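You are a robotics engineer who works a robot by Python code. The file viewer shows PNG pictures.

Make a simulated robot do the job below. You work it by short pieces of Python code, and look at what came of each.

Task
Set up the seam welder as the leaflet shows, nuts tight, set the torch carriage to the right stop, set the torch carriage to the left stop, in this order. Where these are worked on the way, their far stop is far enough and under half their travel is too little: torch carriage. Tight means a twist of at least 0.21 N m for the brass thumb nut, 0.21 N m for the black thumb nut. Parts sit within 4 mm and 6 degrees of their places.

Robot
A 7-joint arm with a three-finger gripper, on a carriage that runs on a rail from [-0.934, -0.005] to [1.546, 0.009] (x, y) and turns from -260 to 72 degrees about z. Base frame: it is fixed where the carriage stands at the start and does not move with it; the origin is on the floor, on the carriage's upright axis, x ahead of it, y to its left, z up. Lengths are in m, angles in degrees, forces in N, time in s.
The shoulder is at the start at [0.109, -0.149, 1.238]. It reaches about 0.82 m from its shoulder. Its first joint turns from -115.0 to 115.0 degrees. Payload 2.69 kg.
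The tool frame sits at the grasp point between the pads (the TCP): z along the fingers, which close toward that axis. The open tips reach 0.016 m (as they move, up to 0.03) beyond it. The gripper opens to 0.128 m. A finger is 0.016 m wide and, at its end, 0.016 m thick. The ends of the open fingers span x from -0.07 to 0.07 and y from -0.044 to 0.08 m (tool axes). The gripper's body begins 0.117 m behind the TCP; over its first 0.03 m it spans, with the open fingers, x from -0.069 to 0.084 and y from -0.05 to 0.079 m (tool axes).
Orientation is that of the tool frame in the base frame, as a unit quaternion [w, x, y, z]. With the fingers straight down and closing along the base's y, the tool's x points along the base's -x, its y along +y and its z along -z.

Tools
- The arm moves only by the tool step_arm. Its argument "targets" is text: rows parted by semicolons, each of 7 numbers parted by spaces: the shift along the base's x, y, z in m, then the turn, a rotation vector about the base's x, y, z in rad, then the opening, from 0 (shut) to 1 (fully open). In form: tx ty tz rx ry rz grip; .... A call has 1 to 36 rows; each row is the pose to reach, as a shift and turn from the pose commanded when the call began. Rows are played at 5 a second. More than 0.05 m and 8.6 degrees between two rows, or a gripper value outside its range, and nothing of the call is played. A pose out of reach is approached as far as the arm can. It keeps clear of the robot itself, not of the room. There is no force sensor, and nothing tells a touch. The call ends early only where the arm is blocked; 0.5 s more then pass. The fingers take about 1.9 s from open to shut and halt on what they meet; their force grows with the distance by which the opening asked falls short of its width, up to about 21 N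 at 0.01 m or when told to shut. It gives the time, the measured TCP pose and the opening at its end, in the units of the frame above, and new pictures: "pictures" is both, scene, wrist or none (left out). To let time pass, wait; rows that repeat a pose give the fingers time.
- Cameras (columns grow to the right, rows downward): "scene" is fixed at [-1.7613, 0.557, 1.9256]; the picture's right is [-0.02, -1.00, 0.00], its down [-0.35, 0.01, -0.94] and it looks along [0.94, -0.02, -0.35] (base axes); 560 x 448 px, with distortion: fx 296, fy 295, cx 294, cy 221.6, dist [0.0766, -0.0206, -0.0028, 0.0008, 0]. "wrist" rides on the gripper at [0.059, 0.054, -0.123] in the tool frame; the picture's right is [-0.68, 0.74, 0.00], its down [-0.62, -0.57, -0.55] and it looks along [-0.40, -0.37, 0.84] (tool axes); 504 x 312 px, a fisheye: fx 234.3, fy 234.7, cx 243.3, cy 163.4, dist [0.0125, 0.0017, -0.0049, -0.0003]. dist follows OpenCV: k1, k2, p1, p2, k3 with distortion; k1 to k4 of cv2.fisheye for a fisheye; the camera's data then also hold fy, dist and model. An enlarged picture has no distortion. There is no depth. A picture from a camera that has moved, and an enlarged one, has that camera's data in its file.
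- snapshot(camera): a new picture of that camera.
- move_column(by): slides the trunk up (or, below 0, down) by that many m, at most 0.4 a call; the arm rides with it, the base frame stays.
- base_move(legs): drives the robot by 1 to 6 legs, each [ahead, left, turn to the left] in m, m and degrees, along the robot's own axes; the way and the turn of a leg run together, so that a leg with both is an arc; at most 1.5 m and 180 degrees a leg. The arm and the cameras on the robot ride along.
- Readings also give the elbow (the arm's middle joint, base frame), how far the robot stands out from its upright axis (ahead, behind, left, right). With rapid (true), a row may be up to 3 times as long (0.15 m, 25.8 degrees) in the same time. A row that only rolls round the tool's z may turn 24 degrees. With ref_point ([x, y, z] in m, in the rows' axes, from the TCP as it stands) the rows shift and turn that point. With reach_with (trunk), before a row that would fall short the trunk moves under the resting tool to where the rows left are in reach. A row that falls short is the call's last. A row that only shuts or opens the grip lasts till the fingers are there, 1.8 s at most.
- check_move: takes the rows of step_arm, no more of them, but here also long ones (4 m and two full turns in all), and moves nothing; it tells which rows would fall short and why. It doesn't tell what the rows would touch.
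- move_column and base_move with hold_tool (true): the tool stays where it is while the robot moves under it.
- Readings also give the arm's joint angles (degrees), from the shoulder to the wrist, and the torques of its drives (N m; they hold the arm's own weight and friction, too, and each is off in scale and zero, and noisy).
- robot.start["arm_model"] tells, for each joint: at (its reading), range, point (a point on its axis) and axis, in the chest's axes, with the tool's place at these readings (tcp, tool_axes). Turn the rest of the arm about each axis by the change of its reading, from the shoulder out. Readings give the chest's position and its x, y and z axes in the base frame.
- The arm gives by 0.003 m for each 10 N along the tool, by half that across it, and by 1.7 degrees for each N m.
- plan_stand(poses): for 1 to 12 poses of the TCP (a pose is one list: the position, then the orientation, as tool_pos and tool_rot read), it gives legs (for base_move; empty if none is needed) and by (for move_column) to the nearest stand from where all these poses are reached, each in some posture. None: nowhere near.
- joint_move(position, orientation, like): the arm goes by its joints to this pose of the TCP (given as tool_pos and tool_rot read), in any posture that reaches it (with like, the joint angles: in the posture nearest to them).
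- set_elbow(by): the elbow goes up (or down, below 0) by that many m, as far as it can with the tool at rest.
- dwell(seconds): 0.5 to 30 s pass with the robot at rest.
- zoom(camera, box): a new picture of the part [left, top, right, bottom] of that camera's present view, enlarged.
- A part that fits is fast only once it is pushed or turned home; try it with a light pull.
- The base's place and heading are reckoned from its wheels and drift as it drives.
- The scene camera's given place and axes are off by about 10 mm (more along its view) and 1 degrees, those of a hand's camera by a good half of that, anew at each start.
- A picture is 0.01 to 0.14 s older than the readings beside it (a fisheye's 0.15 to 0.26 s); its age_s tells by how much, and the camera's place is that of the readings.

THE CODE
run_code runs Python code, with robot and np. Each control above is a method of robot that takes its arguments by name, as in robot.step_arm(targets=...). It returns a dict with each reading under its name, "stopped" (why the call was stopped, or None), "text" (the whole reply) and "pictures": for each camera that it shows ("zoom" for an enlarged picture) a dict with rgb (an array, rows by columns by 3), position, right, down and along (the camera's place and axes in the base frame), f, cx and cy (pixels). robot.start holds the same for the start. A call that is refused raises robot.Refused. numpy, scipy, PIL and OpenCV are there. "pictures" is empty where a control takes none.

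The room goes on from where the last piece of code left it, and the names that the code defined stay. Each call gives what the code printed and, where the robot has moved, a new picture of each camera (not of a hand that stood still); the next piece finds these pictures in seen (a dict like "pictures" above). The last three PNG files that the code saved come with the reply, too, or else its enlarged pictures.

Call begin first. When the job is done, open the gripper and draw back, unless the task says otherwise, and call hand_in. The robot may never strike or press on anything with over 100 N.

Request:
begin()

```text
The code runs in /workdir/runs/start0.
time: 0.0
tool_pos: [0.2985, -0.3267, 1.1693]
tool_rot: [0.0, 0.0, 1.0, 0.0]
gripper_width: 0.1277
joint angles: [71.6, -28.3, 1.6, 120.6, -18.6, 67.9, -61.9]
joint torques: [0.72, 0.09, -7.21, -5.48, -0.11, -0.14, -0.08]
elbow: [0.1429, -0.1806, 1.5447]
trunk travel left (down, up): [-0.875, 0.115]
robot x, y, heading: [0.0005, -0.0022, -0.1]
stands out: [1.756, 1.145, 0.222, 0.382]
chest position: [-0.0006, 0.0006, 1.2577]
chest axes: [[1.0, 0.0, 0.0], [0.0, 1.0, 0.0], [0.0, 0.0, 1.0]]
at 0 s; pictures: scene, wrist
```

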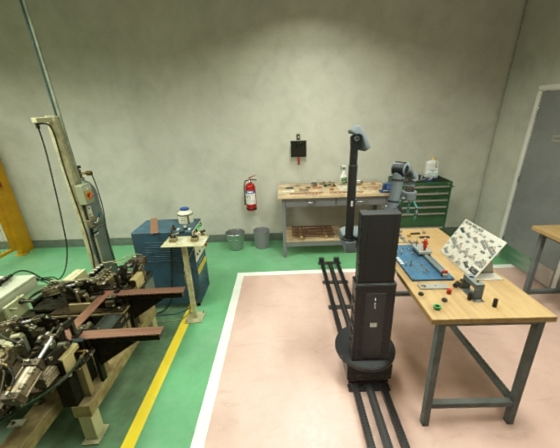

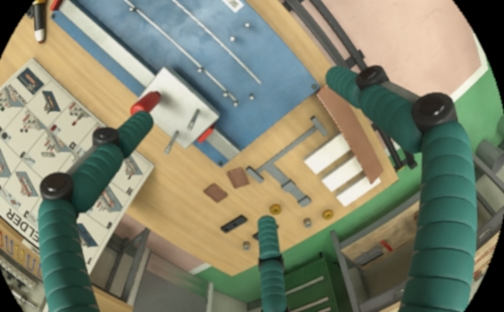

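```python
print(robot.start.keys())
print(robot.start['text'])
print(robot.start['arm_model'])
for k,v in robot.start['pictures'].items():
    print(k,{a:b for a,b in v.items() if a!='rgb'})
z=robot.zoom(camera='scene',box=[385,200,535,320])
print({a:b for a,b in z['pictures']['zoom'].items() if a!='rgb'}, z['pictures']['zoom']['rgb'].shape)
z=robot.zoom(camera='scene',box=[435,210,515,285])
z=robot.zoom(camera='wrist',box=[100,0,380,280])
```

```text
dict_keys(['stopped', 'text', 'time', 'tool_pos', 'tool_rot', 'gripper_width', 'joint angles', 'joint torques', 'elbow', 'trunk travel left (down, up)', 'robot x, y, heading', 'stands out', 'chest position', 'chest axes', 'pictures', 'arm_model'])
time: 0.0
tool_pos: [0.2985, -0.3267, 1.1693]
tool_rot: [0.0, 0.0, 1.0, 0.0]
gripper_width: 0.1277
joint angles: [71.6, -28.3, 1.6, 120.6, -18.6, 67.9, -61.9]
joint torques: [0.72, 0.09, -7.21, -5.48, -0.11, -0.14, -0.08]
elbow: [0.1429, -0.1806, 1.5447]
trunk travel left (down, up): [-0.875, 0.115]
robot x, y, heading: [0.0005, -0.0022, -0.1]
stands out: [1.756, 1.145, 0.222, 0.382]
chest position: [-0.0006, 0.0006, 1.2577]
chest axes: [[1.0, 0.0, 0.0], [0.0, 1.0, 0.0], [0.0, 0.0, 1.0]]
{'at': [71.63, -28.32, 1.63, 120.56, -18.59, 67.86, -61.9], 'range': [[-112.0, 112.0], [-135.0, 135.0], [-18.0, 155.0], [2.0, 147.0], [-164.0, 164.0], [-164.0, 164.0], [-172.0, 172.0]], 'point': [[0.06, 0.0, -0.1], [0.1095, -0.149, -0.02], [0.1095, -0.149, 0.0], [0.1409, -0.1787, 0.2861], [0.2005, -0.2348, 0.2761], [0.2981, -0.3268, 0.1917], [0.2981, -0.3268, 0.1217]], 'axis': [[0.0, 0.0, -1.0], [0.0, 0.0, -1.0], [0.686, 0.7276, 0.0], [0.686, 0.7276, 0.0], [0.6158, -0.5806, -0.5326], [0.7641, 0.4076, -0.5], [0.0002, 0.0, -1.0]], 'slides': [False, False, False, False, False, False, False], 'tcp':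 [0.2981, -0.3268, -0.0883], 'tool_axes': [[-1.0, 0.0003, -0.0002], [0.0003, 1.0, 0.0], [0.0002, 0.0, -1.0]]}
scene {'position': array([-1.7613,  0.557 ,  1.9256]), 'right': array([-0.0249, -0.9997,  0.    ]), 'down': array([-0.3502,  0.0087, -0.9367]), 'along': array([ 0.9364, -0.0233, -0.3503]), 'f': 296.0, 'cx': 294.0, 'cy': 221.6, 'fy': 295.0, 'dist': array([ 0.0766, -0.0206, -0.0028,  0.0008,  0.    ]), 'model': 'radial', 'age_s': 0.096}
wrist {'position': array([ 0.2401, -0.2715,  1.2934]), 'right': array([0.6762, 0.7367, 0.0021]), 'down': array([ 0.6156, -0.5666,  0.5478]), 'along': array([ 0.4048, -0.369 , -0.8366]), 'f': 234.3, 'cx': 243.3, 'cy': 163.4, 'fy': 234.7, 'dist': array([ 0.0125,  0.0017, -0.0049, -0.0003]), 'model': 'fisheye', 'age_s': 0.198}
{'position': array([-1.7613,  0.557 ,  1.9256]), 'right': array([-0.0249, -0.9997,  0.    ]), 'down': array([-0.3502,  0.0087, -0.9367]), 'along': array([ 0.9364, -0.0233, -0.3503]), 'f': 1108.0, 'cx': -321.4, 'cy': 80.1, 'age_s': 0.096} (445, 560, 3)
at 0 s; pictures: 002_zoom.png, 003_zoom.png, 004_zoom.png
```

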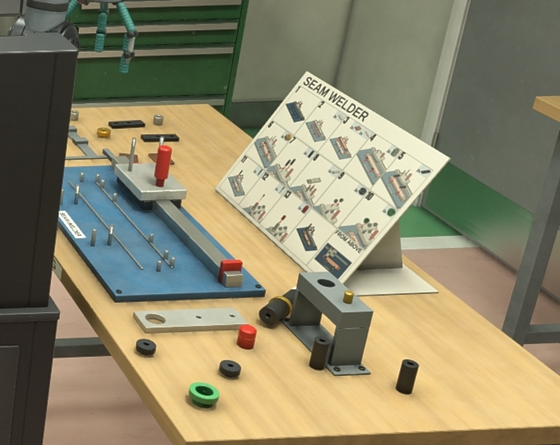

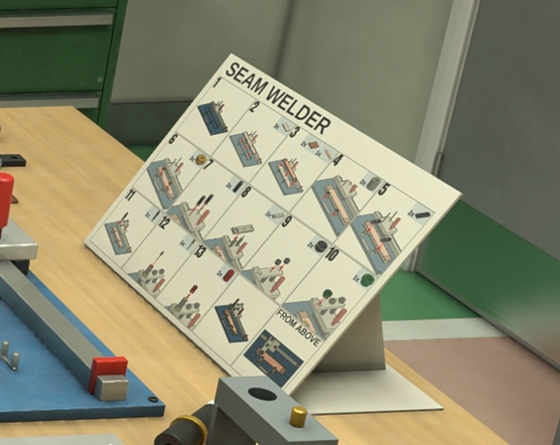

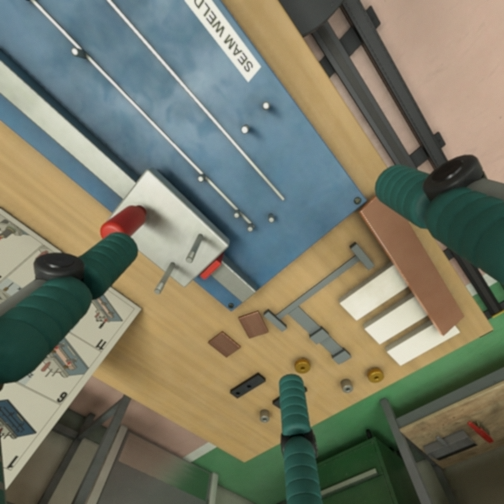

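```python
import time, cv2, os, pickle
from PIL import Image
from scipy.spatial.transform import Rotation as Rot
print(os.getcwd(), os.listdir('.'))
np.set_printoptions(precision=4, suppress=True, linewidth=150)
S={'r':robot.start}
def q2R(q): return Rot.from_quat([q[1],q[2],q[3],q[0]]).as_matrix()
def R2q(R):
    q=Rot.from_matrix(R).as_quat(); return [q[3],q[0],q[1],q[2]]
def ray(p,uv):
    u,v=uv
    fx=p['f']; fy=p.get('fy',fx)
    m=p.get('model')
    K=np.array([[fx,0,p['cx']],[0,fy,p['cy']],[0,0,1.]])
    if m=='fisheye':
        xd=(u-p['cx'])/fx; yd=(v-p['cy'])/fy; rd=np.hypot(xd,yd); k=p['dist']; th=rd
        for i in range(20): th=rd/(1+k[0]*th**2+k[1]*th**4+k[2]*th**6+k[3]*th**8)
        s=np.sin(th)/max(rd,1e-9)
        d=p['right']*xd*s+p['down']*yd*s+p['along']*np.cos(th)
    elif m=='radial':
        x,y=cv2.undistortPoints(np.array([[[u,v]]],float),K,np.array(p['dist']))[0,0]
        d=p['right']*x+p['down']*y+p['along']
    else:
        d=p['right']*(u-p['cx'])/fx+p['down']*(v-p['cy'])/fy+p['along']
    return np.array(p['position']),d/np.linalg.norm(d)
def proj(p,X):
    X=np.asarray(X,float); D=X-p['position']
    x=D@p['right'];y=D@p['down'];z=D@p['along']
    fx=p['f']; fy=p.get('fy',fx); m=p.get('model')
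    if m=='fisheye':
        r=np.hypot(x,y); th=np.arctan2(r,z);k=p['dist']
        td=th*(1+k[0]*th**2+k[1]*th**4+k[2]*th**6+k[3]*th**8); s=td/np.maximum(r,1e-9)
        return np.stack([p['cx']+fx*x*s,p['cy']+fy*y*s],-1)
    x=x/z;y=y/z
    if m=='radial':
        k1,k2,p1,p2,k3=p['dist']; r2=x*x+y*y; c=1+k1*r2+k2*r2**2+k3*r2**3
        x,y=x*c+2*p1*x*y+p2*(r2+2*x*x), y*c+p1*(r2+2*y*y)+2*p2*x*y
    return np.stack([p['cx']+fx*x,p['cy']+fy*y],-1)
def hit(p,uv,z):
    o,d=ray(p,uv); return o+d*(z-o[2])/d[2]
def tri(obs):
    A=np.zeros((3,3));b=np.zeros(3);rs=[]
    for p,uv in obs:
        o,d=ray(p,uv);M=np.eye(3)-np.outer(d,d);A+=M;b+=M@o;rs.append((o,M))
    X=np.linalg.solve(A,b)
    return X,np.array([np.linalg.norm(M@(X-o)) for o,M in rs])
sc=robot.start['pictures']['scene']; w0=robot.start['pictures']['wrist']
zs={'position':sc['position'],'right':sc['right'],'down':sc['down'],'along':sc['along'],'f':1108.,'cx':-321.4,'cy':80.1}
print(tri([(zs,(164,148)),(w0,(137,107))]))
print(tri([(zs,(104,131)),(w0,(275,209))]))
print(tri([(zs,(214,190)),(w0,(156,166))]))
```

```text
/workdir/runs/start0 ['now.json', '.link', '.new', '.mark', '.shown', 'printed.txt', 'pics']
(array([ 0.2129, -0.4397,  1.0309]), array([0.0101, 0.0101]))
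(array([ 0.5518, -0.4694,  0.9262]), array([0.0062, 0.0062]))
(array([ 0.3122, -0.611 ,  0.8864]), array([0.0117, 0.0117]))
at 0 s; pictures: none, as the robot has not moved
```

```python
for nm,uv in dict(leafBL=(214,190),leafTL=(305,71),leafTR=(450,157),leafBR=(330,295),baseA=(118,303),baseB=(266,296),green=(204,397),blk=(406,392),bracket=(348,372),tabfar=(210,104)).items():
    print(nm,hit(zs,uv,0.89),hit(zs,uv,0.85))
for nm,uv in dict(c1=(433,322),c2=(556,317),c3=(440,228)).items():
    print(nm,hit(sc,uv,0.89),hit(sc,uv,0.85))
for nm,uv in dict(leafBL=(156,166),corner=(233,276),baseA=(322,84),baseB=(220,168)).items():
    print(nm,hit(w0,uv,0.89),hit(w0,uv,0.85))
print(os.listdir('pics'))
```

```text
leafBL [ 0.3174 -0.6242  0.89  ] [ 0.3977 -0.6698  0.85  ]
leafTL [ 1.0353 -1.222   0.89  ] [ 1.1433 -1.2907  0.85  ]
leafTR [ 0.4698 -1.2351  0.89  ] [ 0.556  -1.3043  0.85  ]
leafBR [-0.0991 -0.6292  0.89  ] [-0.0349 -0.675   0.85  ]
baseA [-0.1157 -0.2465  0.89  ] [-0.0521 -0.2775  0.85  ]
baseB [-0.0996 -0.5151  0.89  ] [-0.0354 -0.5565  0.85  ]
green [-0.3802 -0.272   0.89  ] [-0.3269 -0.304   0.85  ]
blk [-0.3757 -0.5852  0.89  ] [-0.3222 -0.6293  0.85  ]
bracket [-0.3233 -0.527   0.89  ] [-0.2677 -0.5689  0.85  ]
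tabfar [ 0.8015 -0.8477  0.89  ] [ 0.9005 -0.902   0.85  ]
c1 [-0.4997 -0.1921  0.89  ] [-0.451 -0.221  0.85 ]
c2 [-0.4589 -0.8385  0.89  ] [-0.4086 -0.8924  0.85  ]
c3 [ 0.7982 -0.8602  0.89  ] [ 0.8971 -0.9149  0.85  ]
leafBL [ 0.312  -0.5933  0.89  ] [ 0.3191 -0.6252  0.85  ]
corner [ 0.7455 -0.7812  0.89  ] [ 0.7956 -0.8318  0.85  ]
baseA [ 0.4057 -0.2306  0.89  ] [ 0.4221 -0.2265  0.85  ]
baseB [ 0.4108 -0.493   0.89  ] [ 0.4277 -0.515   0.85  ]
['001_scene.png', '004_zoom.png', '000_scene.png', '003_zoom.json', '002_zoom.json', '000_wrist.json', '000_scene.json', '001_wrist.json', '001_wrist.png', '000_wrist.png', '004_zoom.json', '003_zoom.png', '002_zoom.png', '001_scene.json']
at 0 s; pictures: none, as the robot has not moved
```

```python
R0=np.diag([-1.,1,-1])
def Rz(d): return Rot.from_euler('z',d,degrees=True).as_matrix()
def Rx(d): return Rot.from_euler('x',d,degrees=True).as_matrix()
def Ry(d): return Rot.from_euler('y',d,degrees=True).as_matrix()
def RD(yaw): return Rz(yaw)@R0
S['p']=np.array(robot.start['tool_pos']); S['R']=q2R(robot.start['tool_rot']); S['g']=1.0
def yaw_of(R):
    M=R@R0.T; return np.degrees(np.arctan2(M[1,0],M[0,0]))
def upd(r,show=True):
    S['r']=r
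    if show: st()
def st():
    r=S['r']; Rm=q2R(r['tool_rot'])
    e=np.degrees(Rot.from_matrix(Rm@S['R'].T).as_rotvec())
    print('t=%.0f'%r['time'],'pos',np.array(r['tool_pos']),'err mm',np.round((np.array(r['tool_pos'])-S['p'])*1000,1),'roterr',np.round(e,1),'yaw %.1f'%yaw_of(Rm),'w',r['gripper_width'],'J',r['joint angles'],'stop',r['stopped'])
def mkrows(wps,step=0.04,astep=7.5):
    rows=[];p,R,g=S['p'],S['R'],S['g']
    for w in wps:
        p1=np.array(w[0],float) if w[0] is not None else p
        R1=w[1] if len(w)>1 and w[1] is not None else R
        g1=w[2] if len(w)>2 and w[2] is not None else g
        stp=w[3] if len(w)>3 else step
        rv=Rot.from_matrix(R1@R.T).as_rotvec()
        n=int(max(1,np.ceil(np.linalg.norm(p1-p)/stp-1e-6),np.ceil(np.degrees(np.linalg.norm(rv))/astep-1e-6)))
        for i in range(1,n+1):
            rows.append((p+(p1-p)*i/n,Rot.from_rotvec(rv*i/n).as_matrix()@R,g1))
        p,R,g=p1,R1,g1
    return rows
def rowtxt(rows):
    return '; '.join(' '.join('%.5f'%x for x in list(p-S['p'])+list(Rot.from_matrix(R@S['R'].T).as_rotvec())+[g]) for p,R,g in rows)
def play(rows,show=True,**kw):
    i=0
    while i<len(rows):
        n=0
        while i+n<len(rows) and n<36 and Rot.from_matrix(rows[i+n][1]@S['R'].T).magnitude()<2.9: n+=1
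        ch=rows[i:i+n]; i+=n
        r=robot.step_arm(targets=rowtxt(ch),**kw)
        S['p'],S['R'],S['g']=ch[-1]
        S['r']=r
        if r['stopped']:
            print('STOPPED',r['text']); 
            S['p']=np.array(r['tool_pos']);S['R']=q2R(r['tool_rot'])
            break
    if show: st()
    return r
def go(p=None,R=None,g=None,step=0.04,astep=7.5,**kw): return play(mkrows([(p,R,g)],step,astep),**kw)
def path(wps,step=0.04,astep=7.5,**kw): return play(mkrows(wps,step,astep),**kw)
def chk(wps):
    r=robot.check_move(targets=rowtxt(mkrows(wps,0.1,20)[:36])); print(r['text']); return r
CAMP=np.array([0.059,0.054,-0.123]); CAMA=np.array([-0.4048,-0.369,0.8366])
Rl=Rx(-10)@RD(-47.7)
print(Rl@CAMA, Rl@CAMP)
chk([((0.25,-0.35,1.22),Rl),((0.13,-0.52,1.2),Rl)])
```

```text
[-0.0005 -0.6847 -0.7288] [0.0002 0.1001 0.1072]
every row is in reach
at 0 s; pictures: scene, wrist
```

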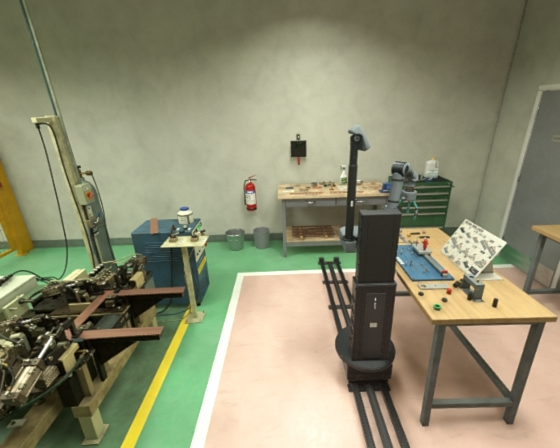

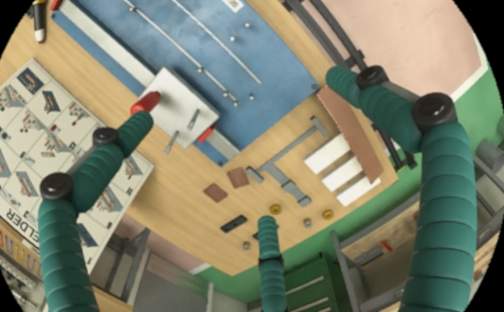

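```python
path([((0.25,-0.38,1.2),Rl),((0.13,-0.56,1.16),Rl)])
print(S['r']['text'])
```

```text
t=4 pos [ 0.1279 -0.5613  1.1602] err mm [-2.1 -1.3  0.2] roterr [-0.2 -0.  -0.1] yaw -47.4 w 0.1277 J [87.3, -7.1, 21.2, 96.4, -18.8, 61.3, -47.7] stop None
time: 3.9
tool_pos: [0.1279, -0.5613, 1.1602]
tool_rot: [0.036, 0.404, 0.911, -0.081]
gripper_width: 0.1277
joint angles: [87.3, -7.1, 21.2, 96.4, -18.8, 61.3, -47.7]
joint torques: [0.34, 0.35, -11.91, -6.04, -0.21, -0.31, -0.1]
elbow: [0.0917, -0.2901, 1.5127]
joints allow a turn about the tool's z of: [240.0, -130.0]
trunk travel left (down, up): [-0.875, 0.115]
robot x, y, heading: [0.0005, -0.0022, -0.1]
stands out: [1.756, 1.145, 0.222, 0.642]
chest position: [-0.0007, 0.0006, 1.2577]
chest axes: [[1.0, 0.0, 0.0001], [0.0, 1.0, 0.0], [-0.0001, 0.0, 1.0]]
at 4 s; pictures: scene, wrist
```

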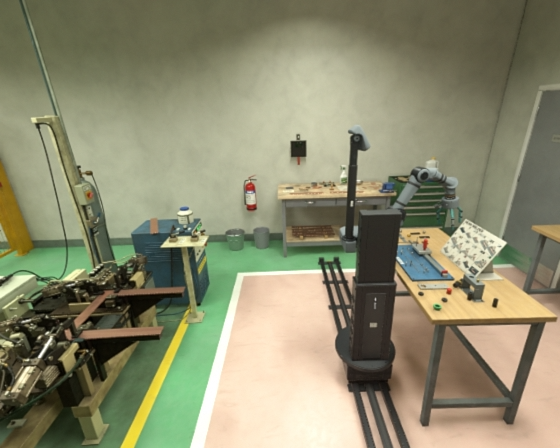

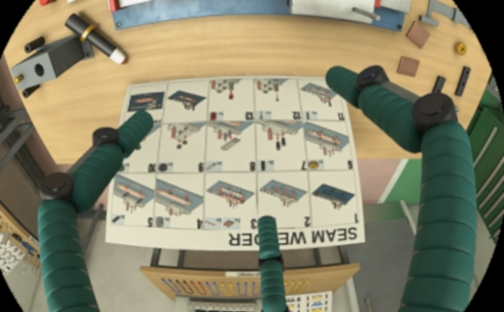

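```python
def zoom(box,cam='wrist'):
    return robot.zoom(camera=cam,box=[int(b) for b in box])['pictures']['zoom']
def save(im,name,rot=False,scale=1):
    im=np.ascontiguousarray(im[::-1,::-1] if rot else im)
    if scale!=1: im=cv2.resize(im,None,fx=scale,fy=scale,interpolation=cv2.INTER_CUBIC)
    Image.fromarray(im.astype(np.uint8)).save(name+'.png')
w1=seen['wrist']
z=zoom([100,70,370,255]); save(z['rgb'],'a',True,2)
z=zoom([280,165,360,235]); save(z['rgb'],'b',True,2)
print(z['rgb'].shape)
print(tri([(zs,(214,190)),(w1,(341,80))]))
print(tri([(w0,(156,166)),(w1,(341,80))]))
print(tri([(zs,(305,71)),(w1,(365,242))]))
print(tri([(zs,(450,157)),(w1,(106,242))]))
```

```text
(504, 504, 3)
(array([ 0.2996, -0.6108,  0.899 ]), array([0.0029, 0.0029]))
(array([ 0.3204, -0.6256,  0.8519]), array([0.0021, 0.0021]))
(array([ 0.3065, -0.7535,  1.145 ]), array([0.0155, 0.0155]))
(array([-0.0929, -0.7764,  1.1365]), array([0.0161, 0.0161]))
at 4 s; pictures: a.png, b.png
```

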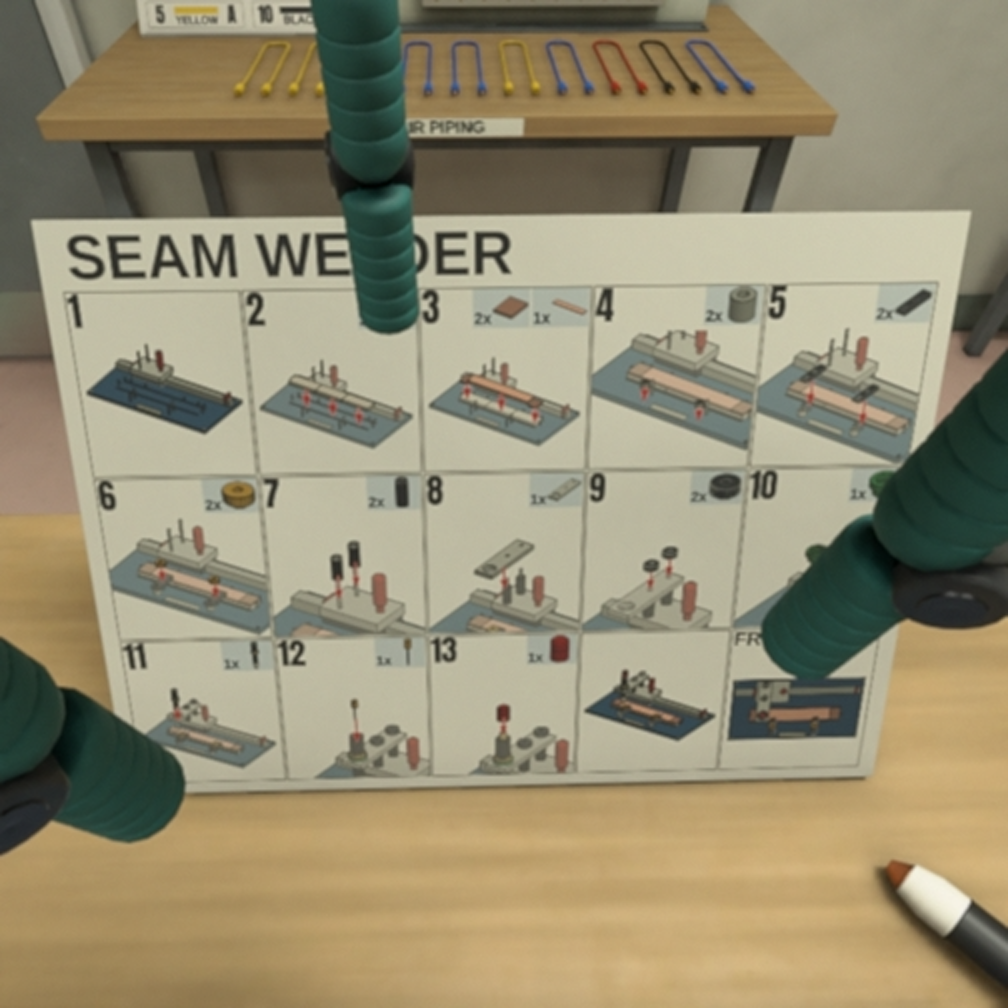

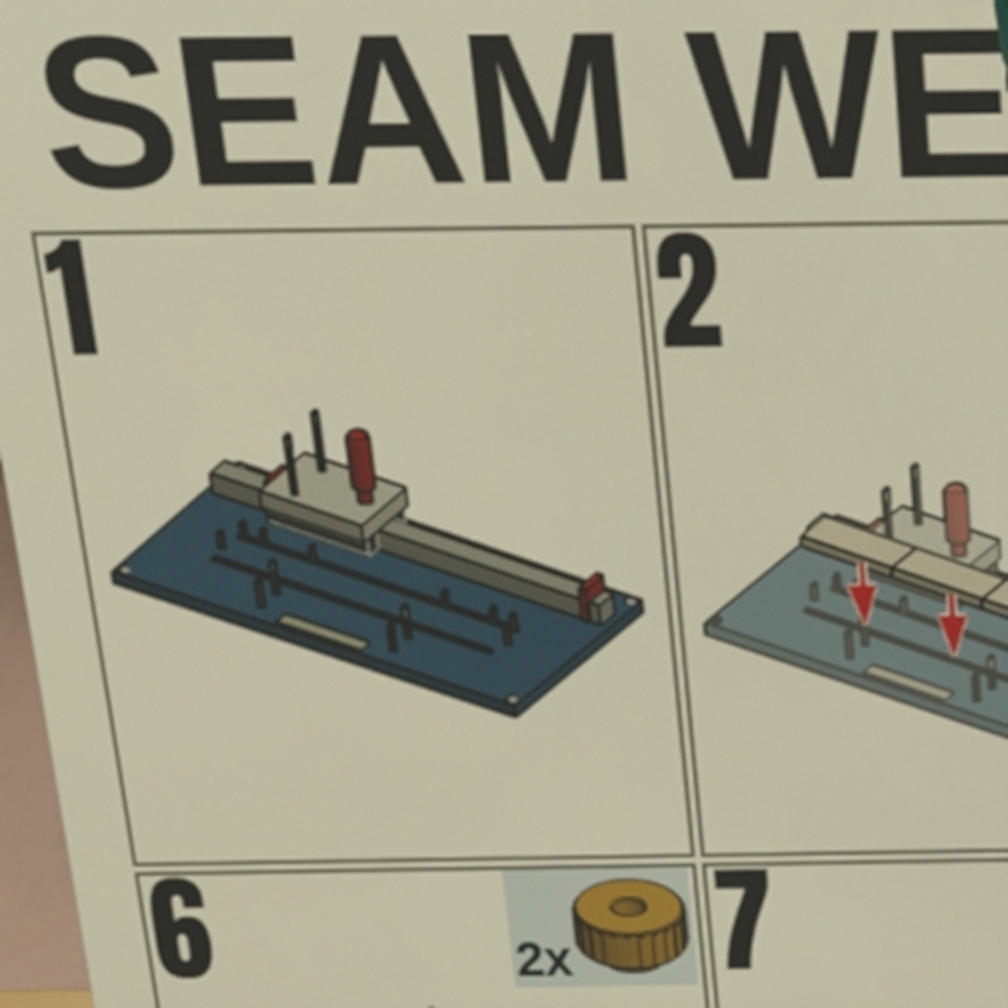

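```python
Rl2=Rx(-18)@RD(-47.7)
go((0.16,-0.63,1.09),Rl2)
w2=robot.snapshot(camera='wrist')['pictures']['wrist']
```

```text
t=5 pos [ 0.1569 -0.628   1.0907] err mm [-3.1  2.   0.7] roterr [ 0.2 -0.1 -0.3] yaw -46.6 w 0.1277 J [83.5, -5.3, 34.7, 93.6, -16.7, 40.0, -35.9] stop None
at 5 s; pictures: scene, wrist
```

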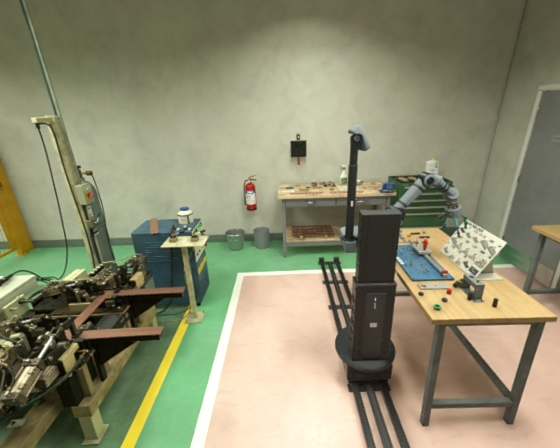

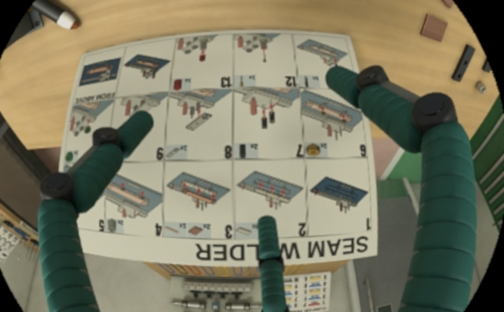

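```python
for n,b in dict(a=[228,158,312,242],b=[156,158,240,242],c=[90,155,174,239]).items():
    save(zoom(b)['rgb'],n,True,2)
```

```text
at 5 s; pictures: a.png, b.png, c.png
```

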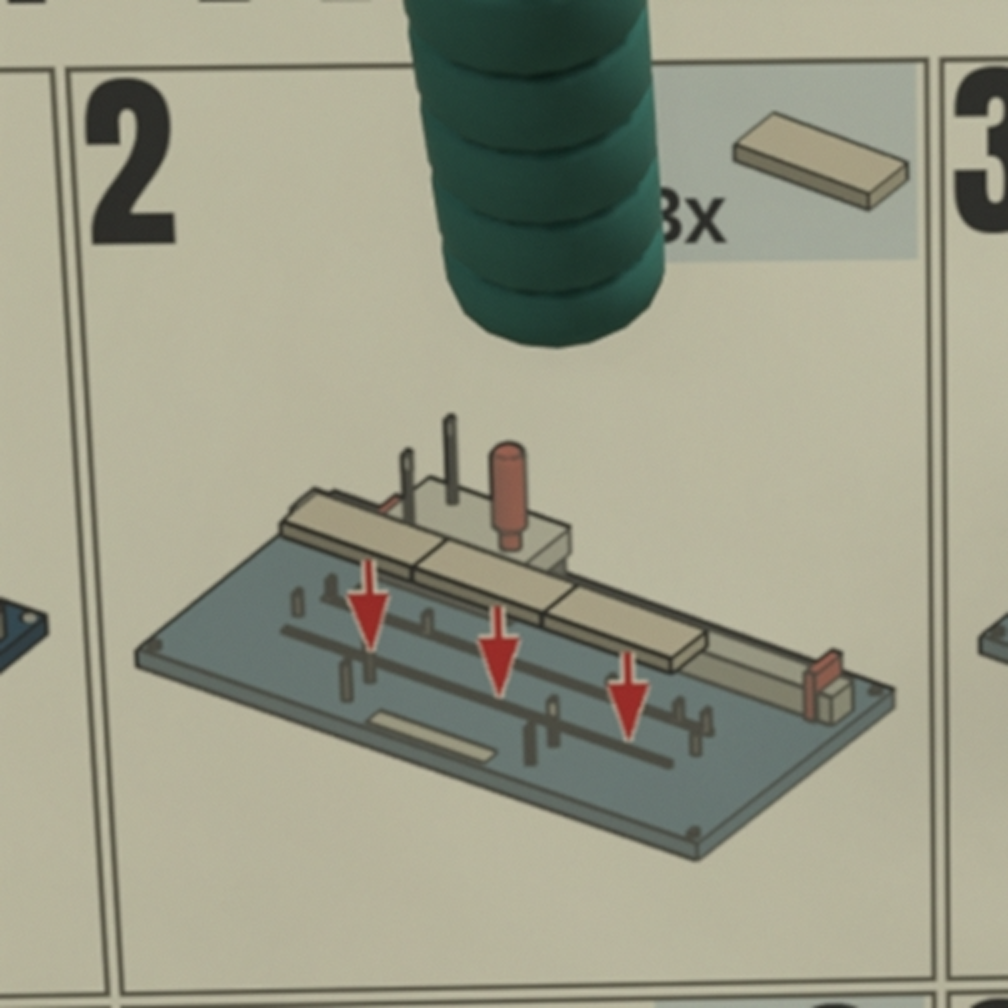

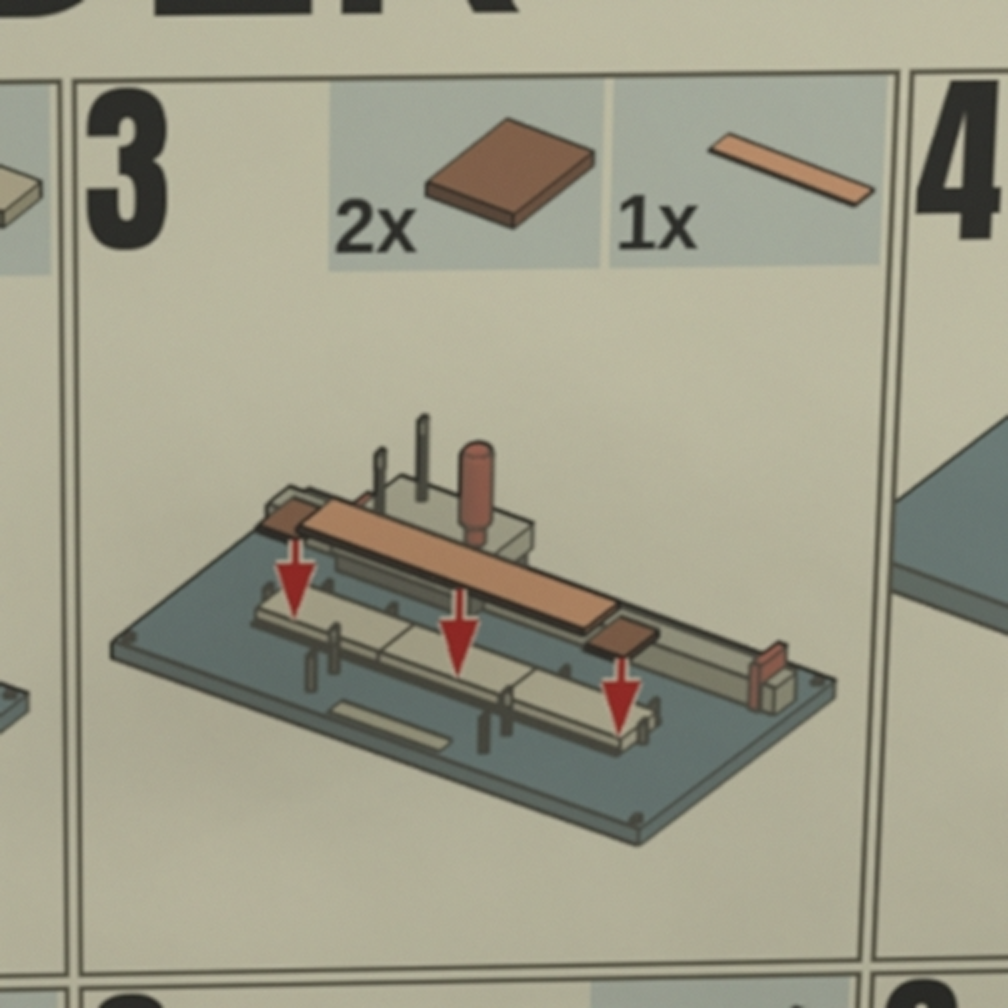

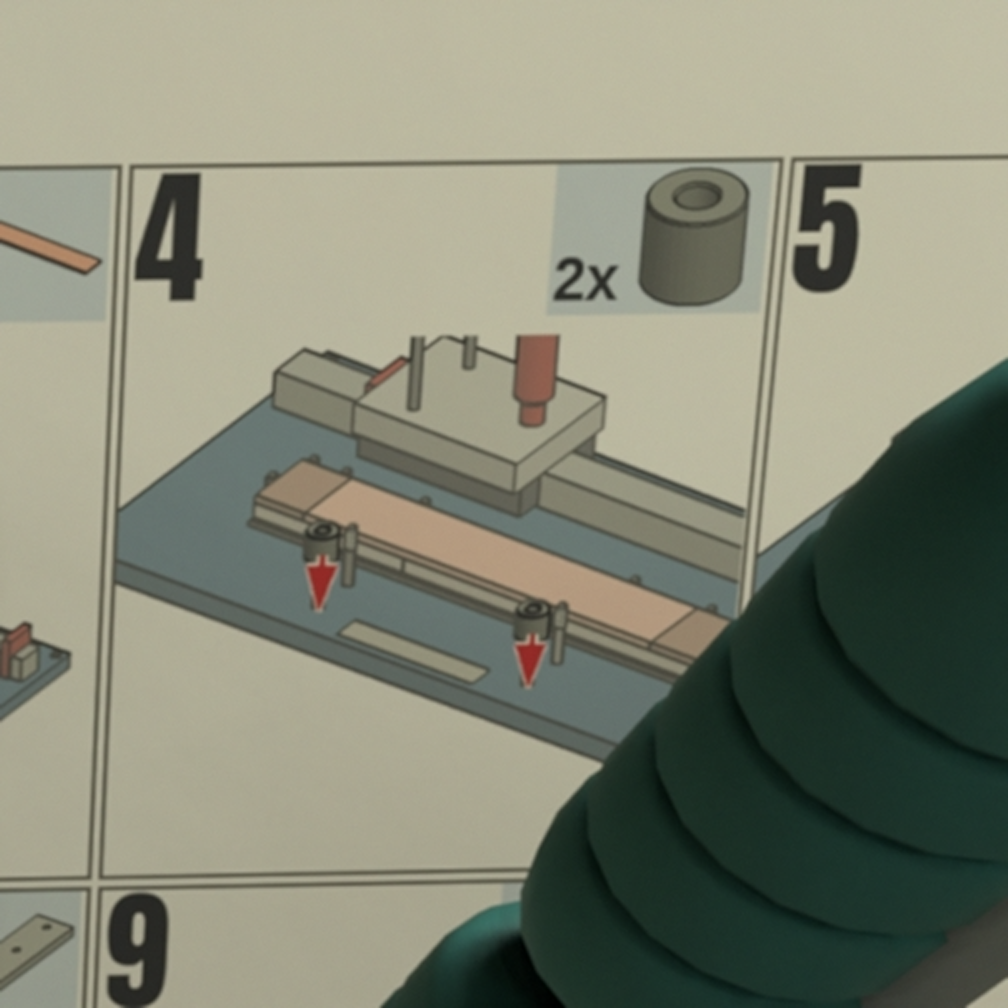

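```python
for n,b in dict(a=[292,82,376,166],b=[226,82,310,166],c=[156,82,240,166]).items():
    save(zoom(b)['rgb'],n,True,2)
```

```text
at 5 s; pictures: a.png, b.png, c.png
```

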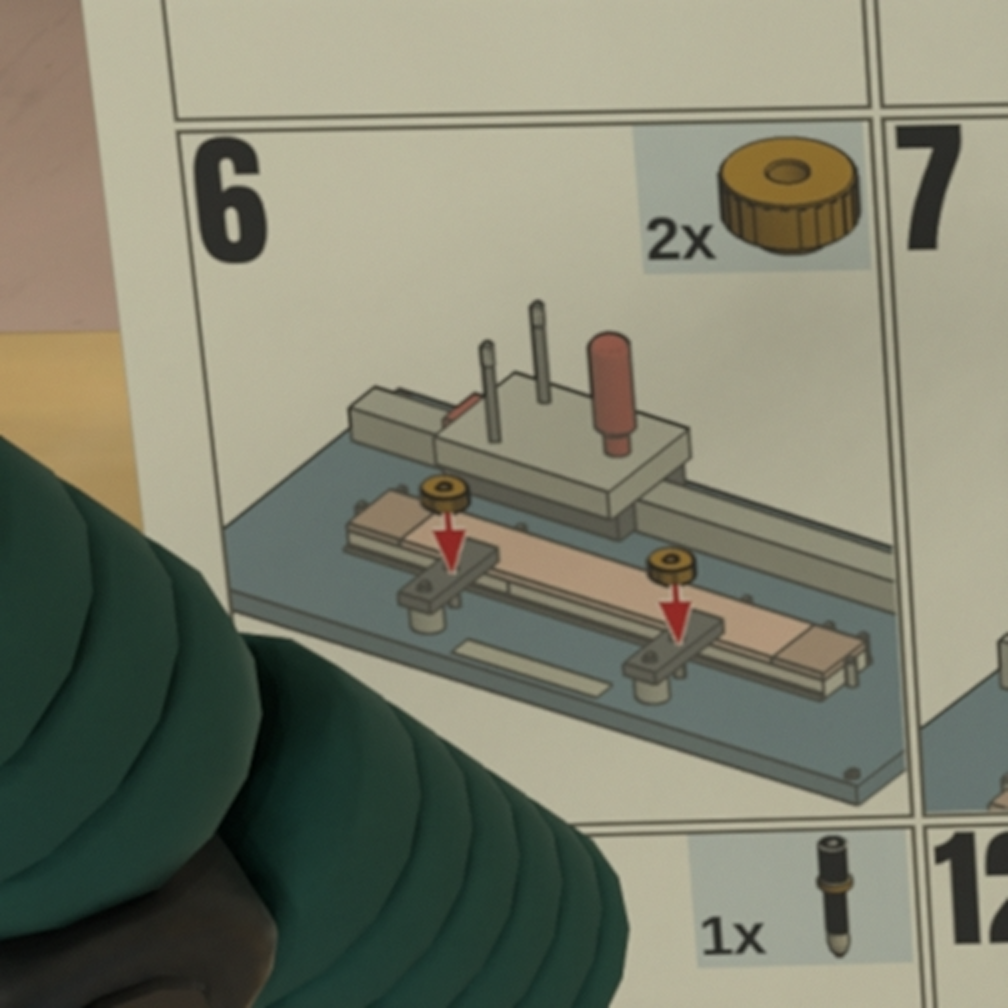

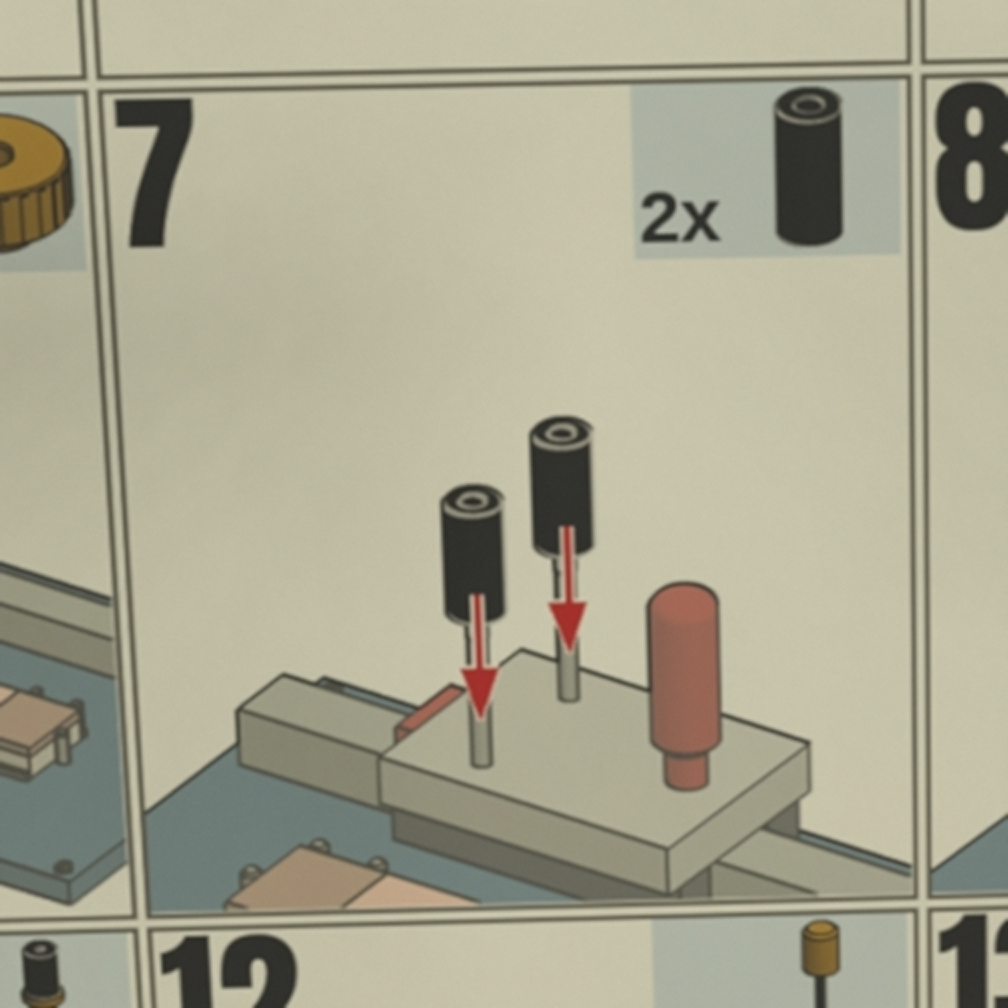

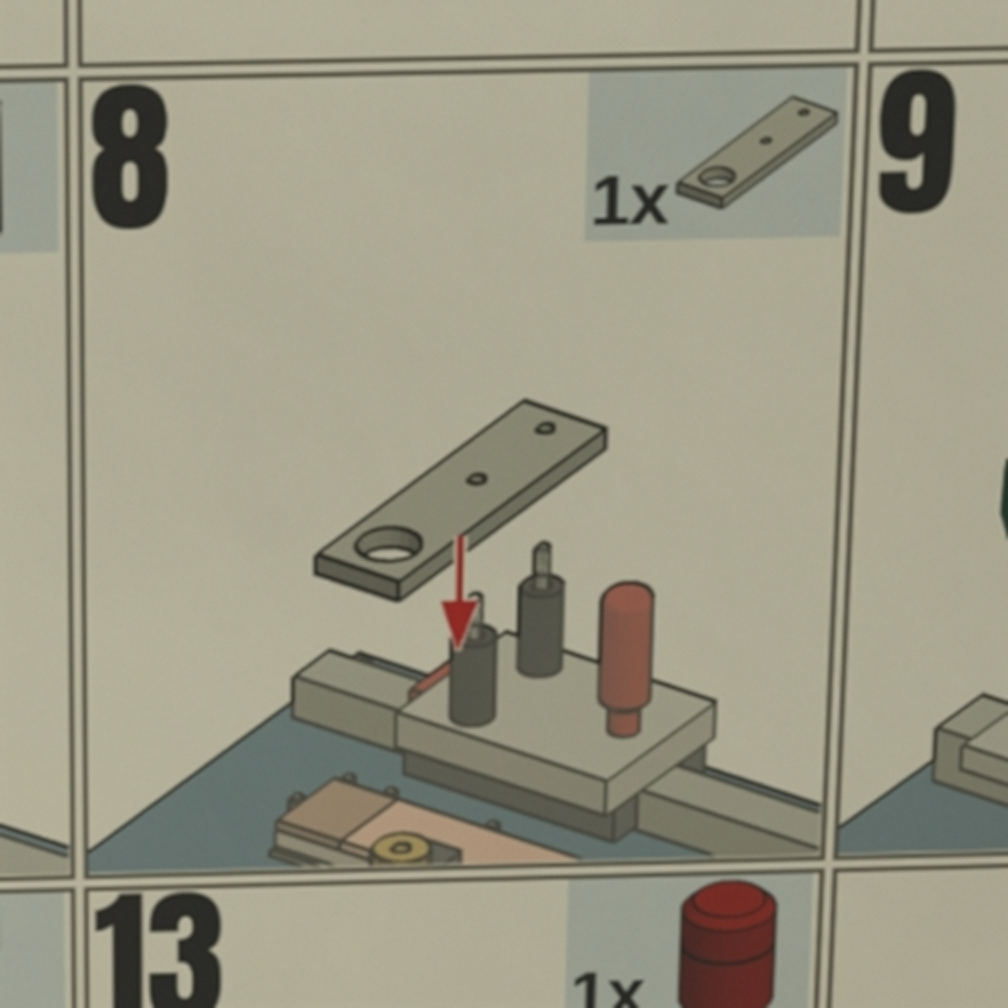

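```python
ims=[zoom(b)['rgb'][::-1,::-1] for b in ([288,25,360,97],[228,25,300,97],[168,25,240,97])]
save(np.hstack(ims),'a')
go((0.02,-0.63,1.07),Rl2)
ims=[zoom(b)['rgb'][::-1,::-1] for b in ([190,90,280,180],)]
```

```text
t=7 pos [ 0.0158 -0.6309  1.069 ] err mm [-4.2 -0.9 -1. ] roterr [ 0.2 -0.2 -0.2] yaw -46.5 w 0.1277 J [97.2, -3.8, 35.8, 97.6, -6.3, 33.4, -55.9] stop None
at 7 s; pictures: scene, wrist, a.png
```

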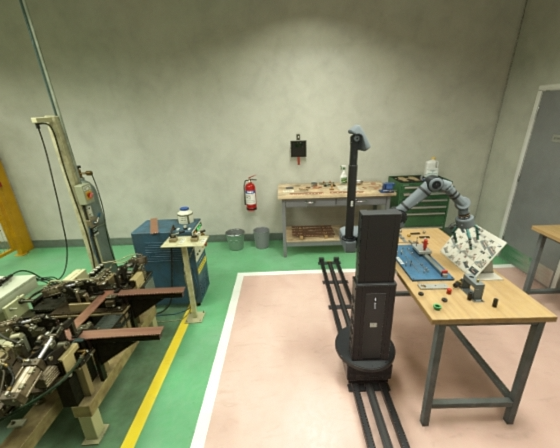

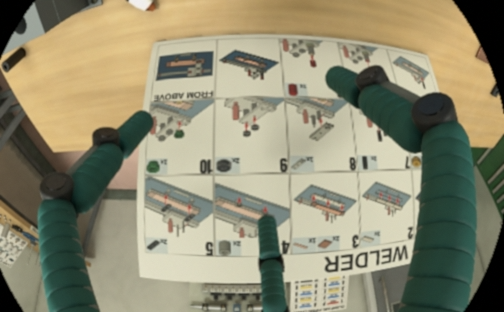

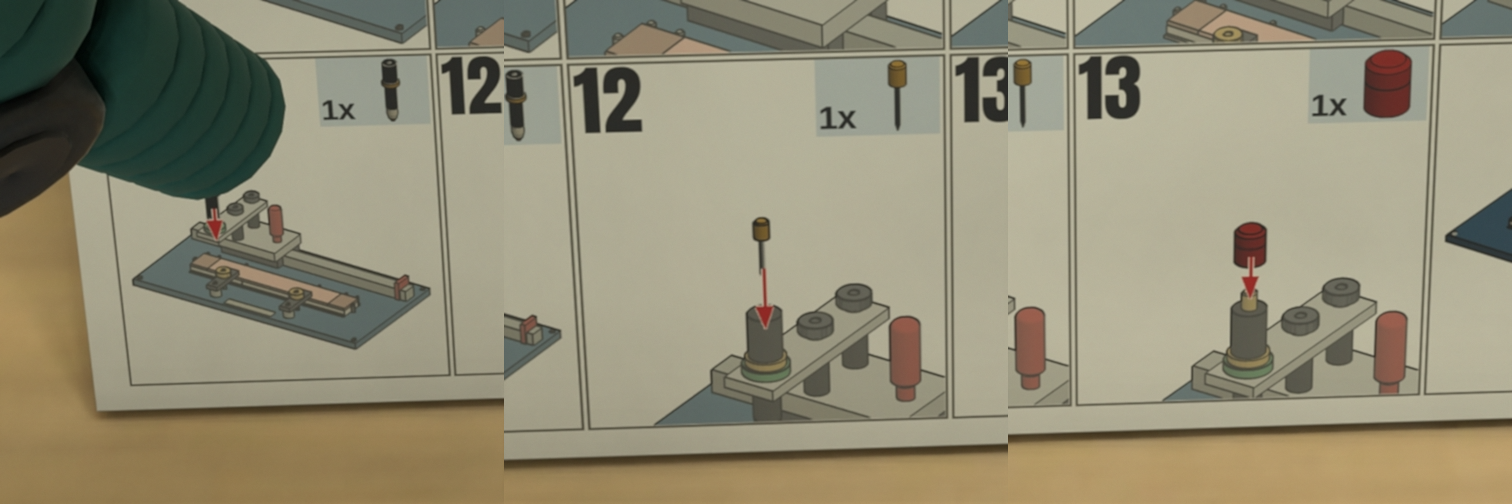

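```python
ims=[zoom(b)['rgb'][::-1,::-1] for b in ([136,172,220,256],[210,93,294,177],[138,93,222,177])]
save(np.hstack(ims),'a')
save(zoom([148,35,220,107])['rgb'],'b',True,2)
save(zoom([214,30,286,102])['rgb'],'c',True,2)
```

```text
at 7 s; pictures: a.png, b.png, c.png
```

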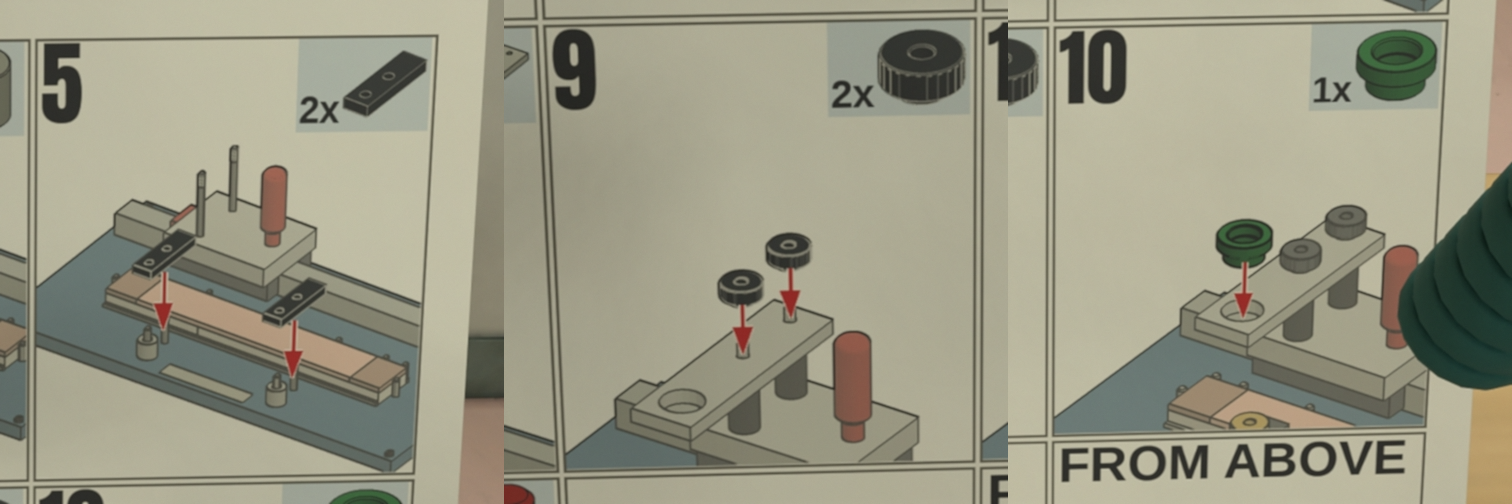

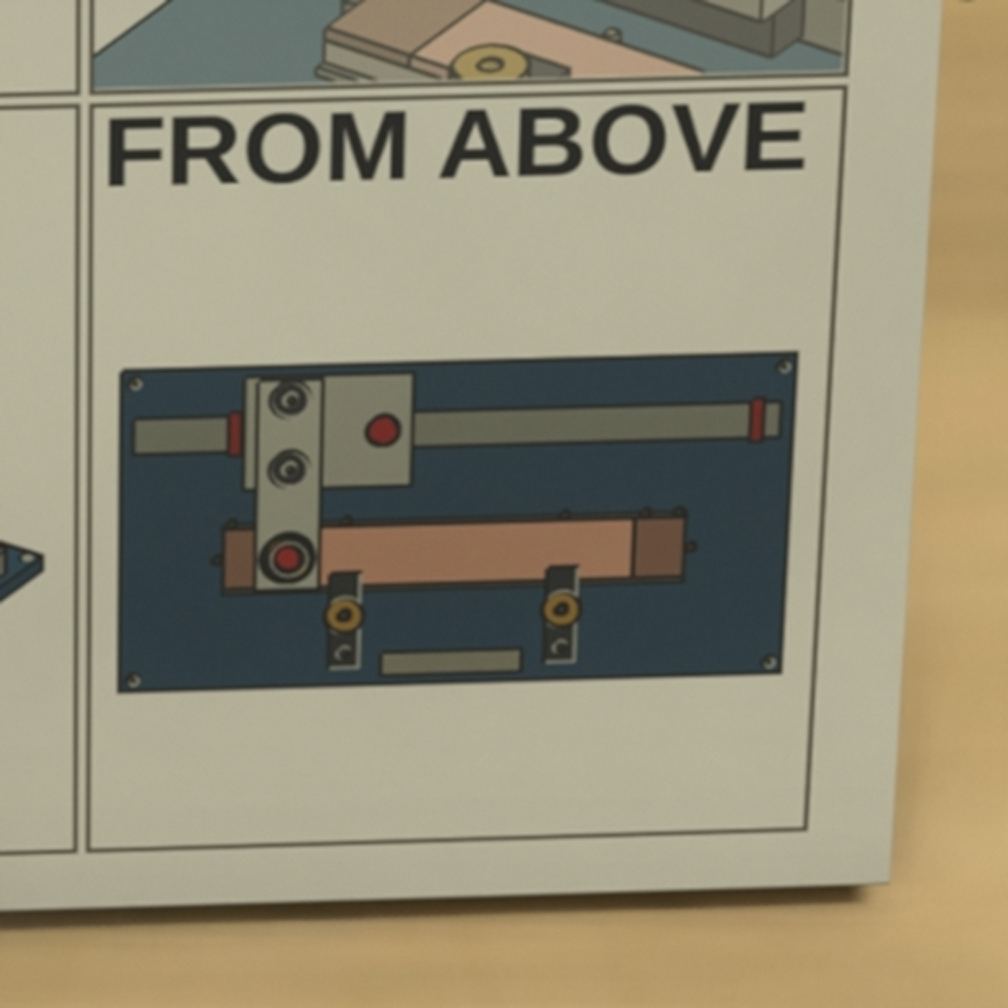

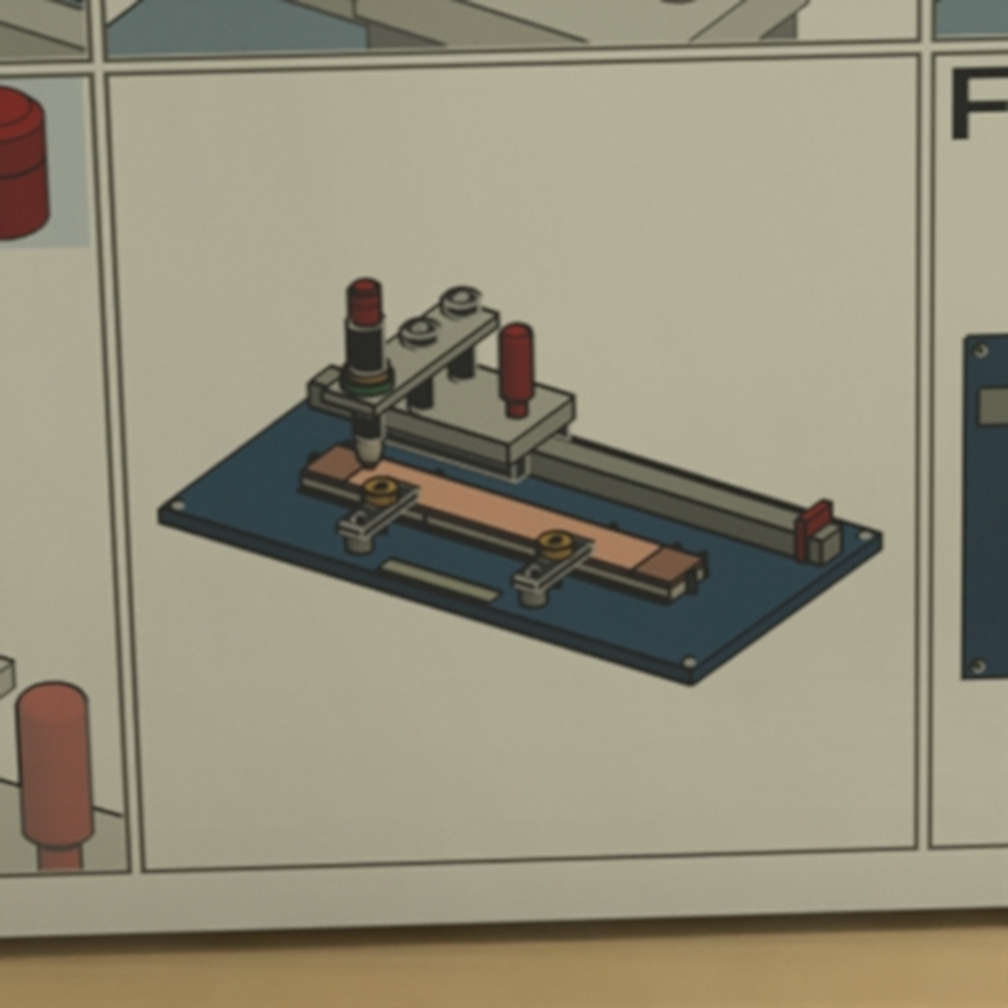

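```python
V={}
def snap(name=None):
    r=robot.snapshot(camera='wrist'); p=r['pictures']['wrist']
    p['tp']=np.array(S['r']['tool_pos']); p['tq']=np.array(S['r']['tool_rot'])
    if name: V[name]=p
    return p
Rv=Rx(15)@RD(-47.7)
chk([((0.02,-0.5,1.15),Rl),((-0.22,-0.42,1.12),Rv)])
path([((0.02,-0.5,1.15),Rl),((-0.22,-0.42,1.12),Rv)])
p=snap('r1')
```

```text
every row is in reach
t=10 pos [-0.2239 -0.4185  1.1202] err mm [-3.9  1.5  0.2] roterr [-0.1 -0.3 -0.2] yaw -46.9 w 0.1277 J [97.4, 30.9, 37.6, 79.3, -35.7, 89.7, -103.6] stop None
at 10 s; pictures: scene, wrist
```

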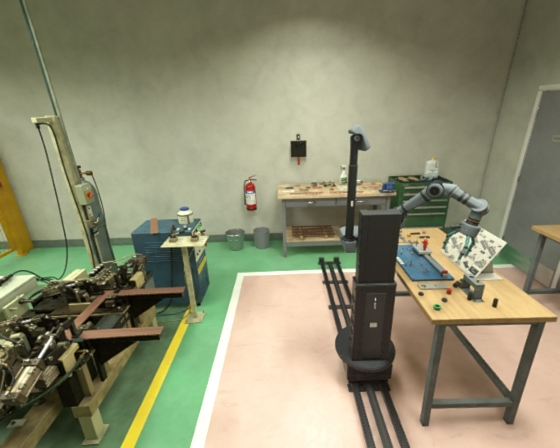

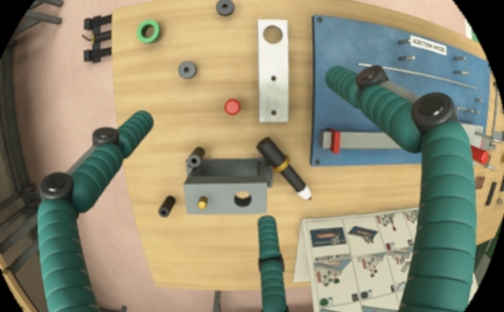

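```python
V['r1a']=zoom([150,110,320,250]); V['r1b']=zoom([130,0,300,130])
save(V['r1a']['rgb'],'a',False,2); save(V['r1b']['rgb'],'b',False,2)
```

```text
at 10 s; pictures: a.png, b.png
```

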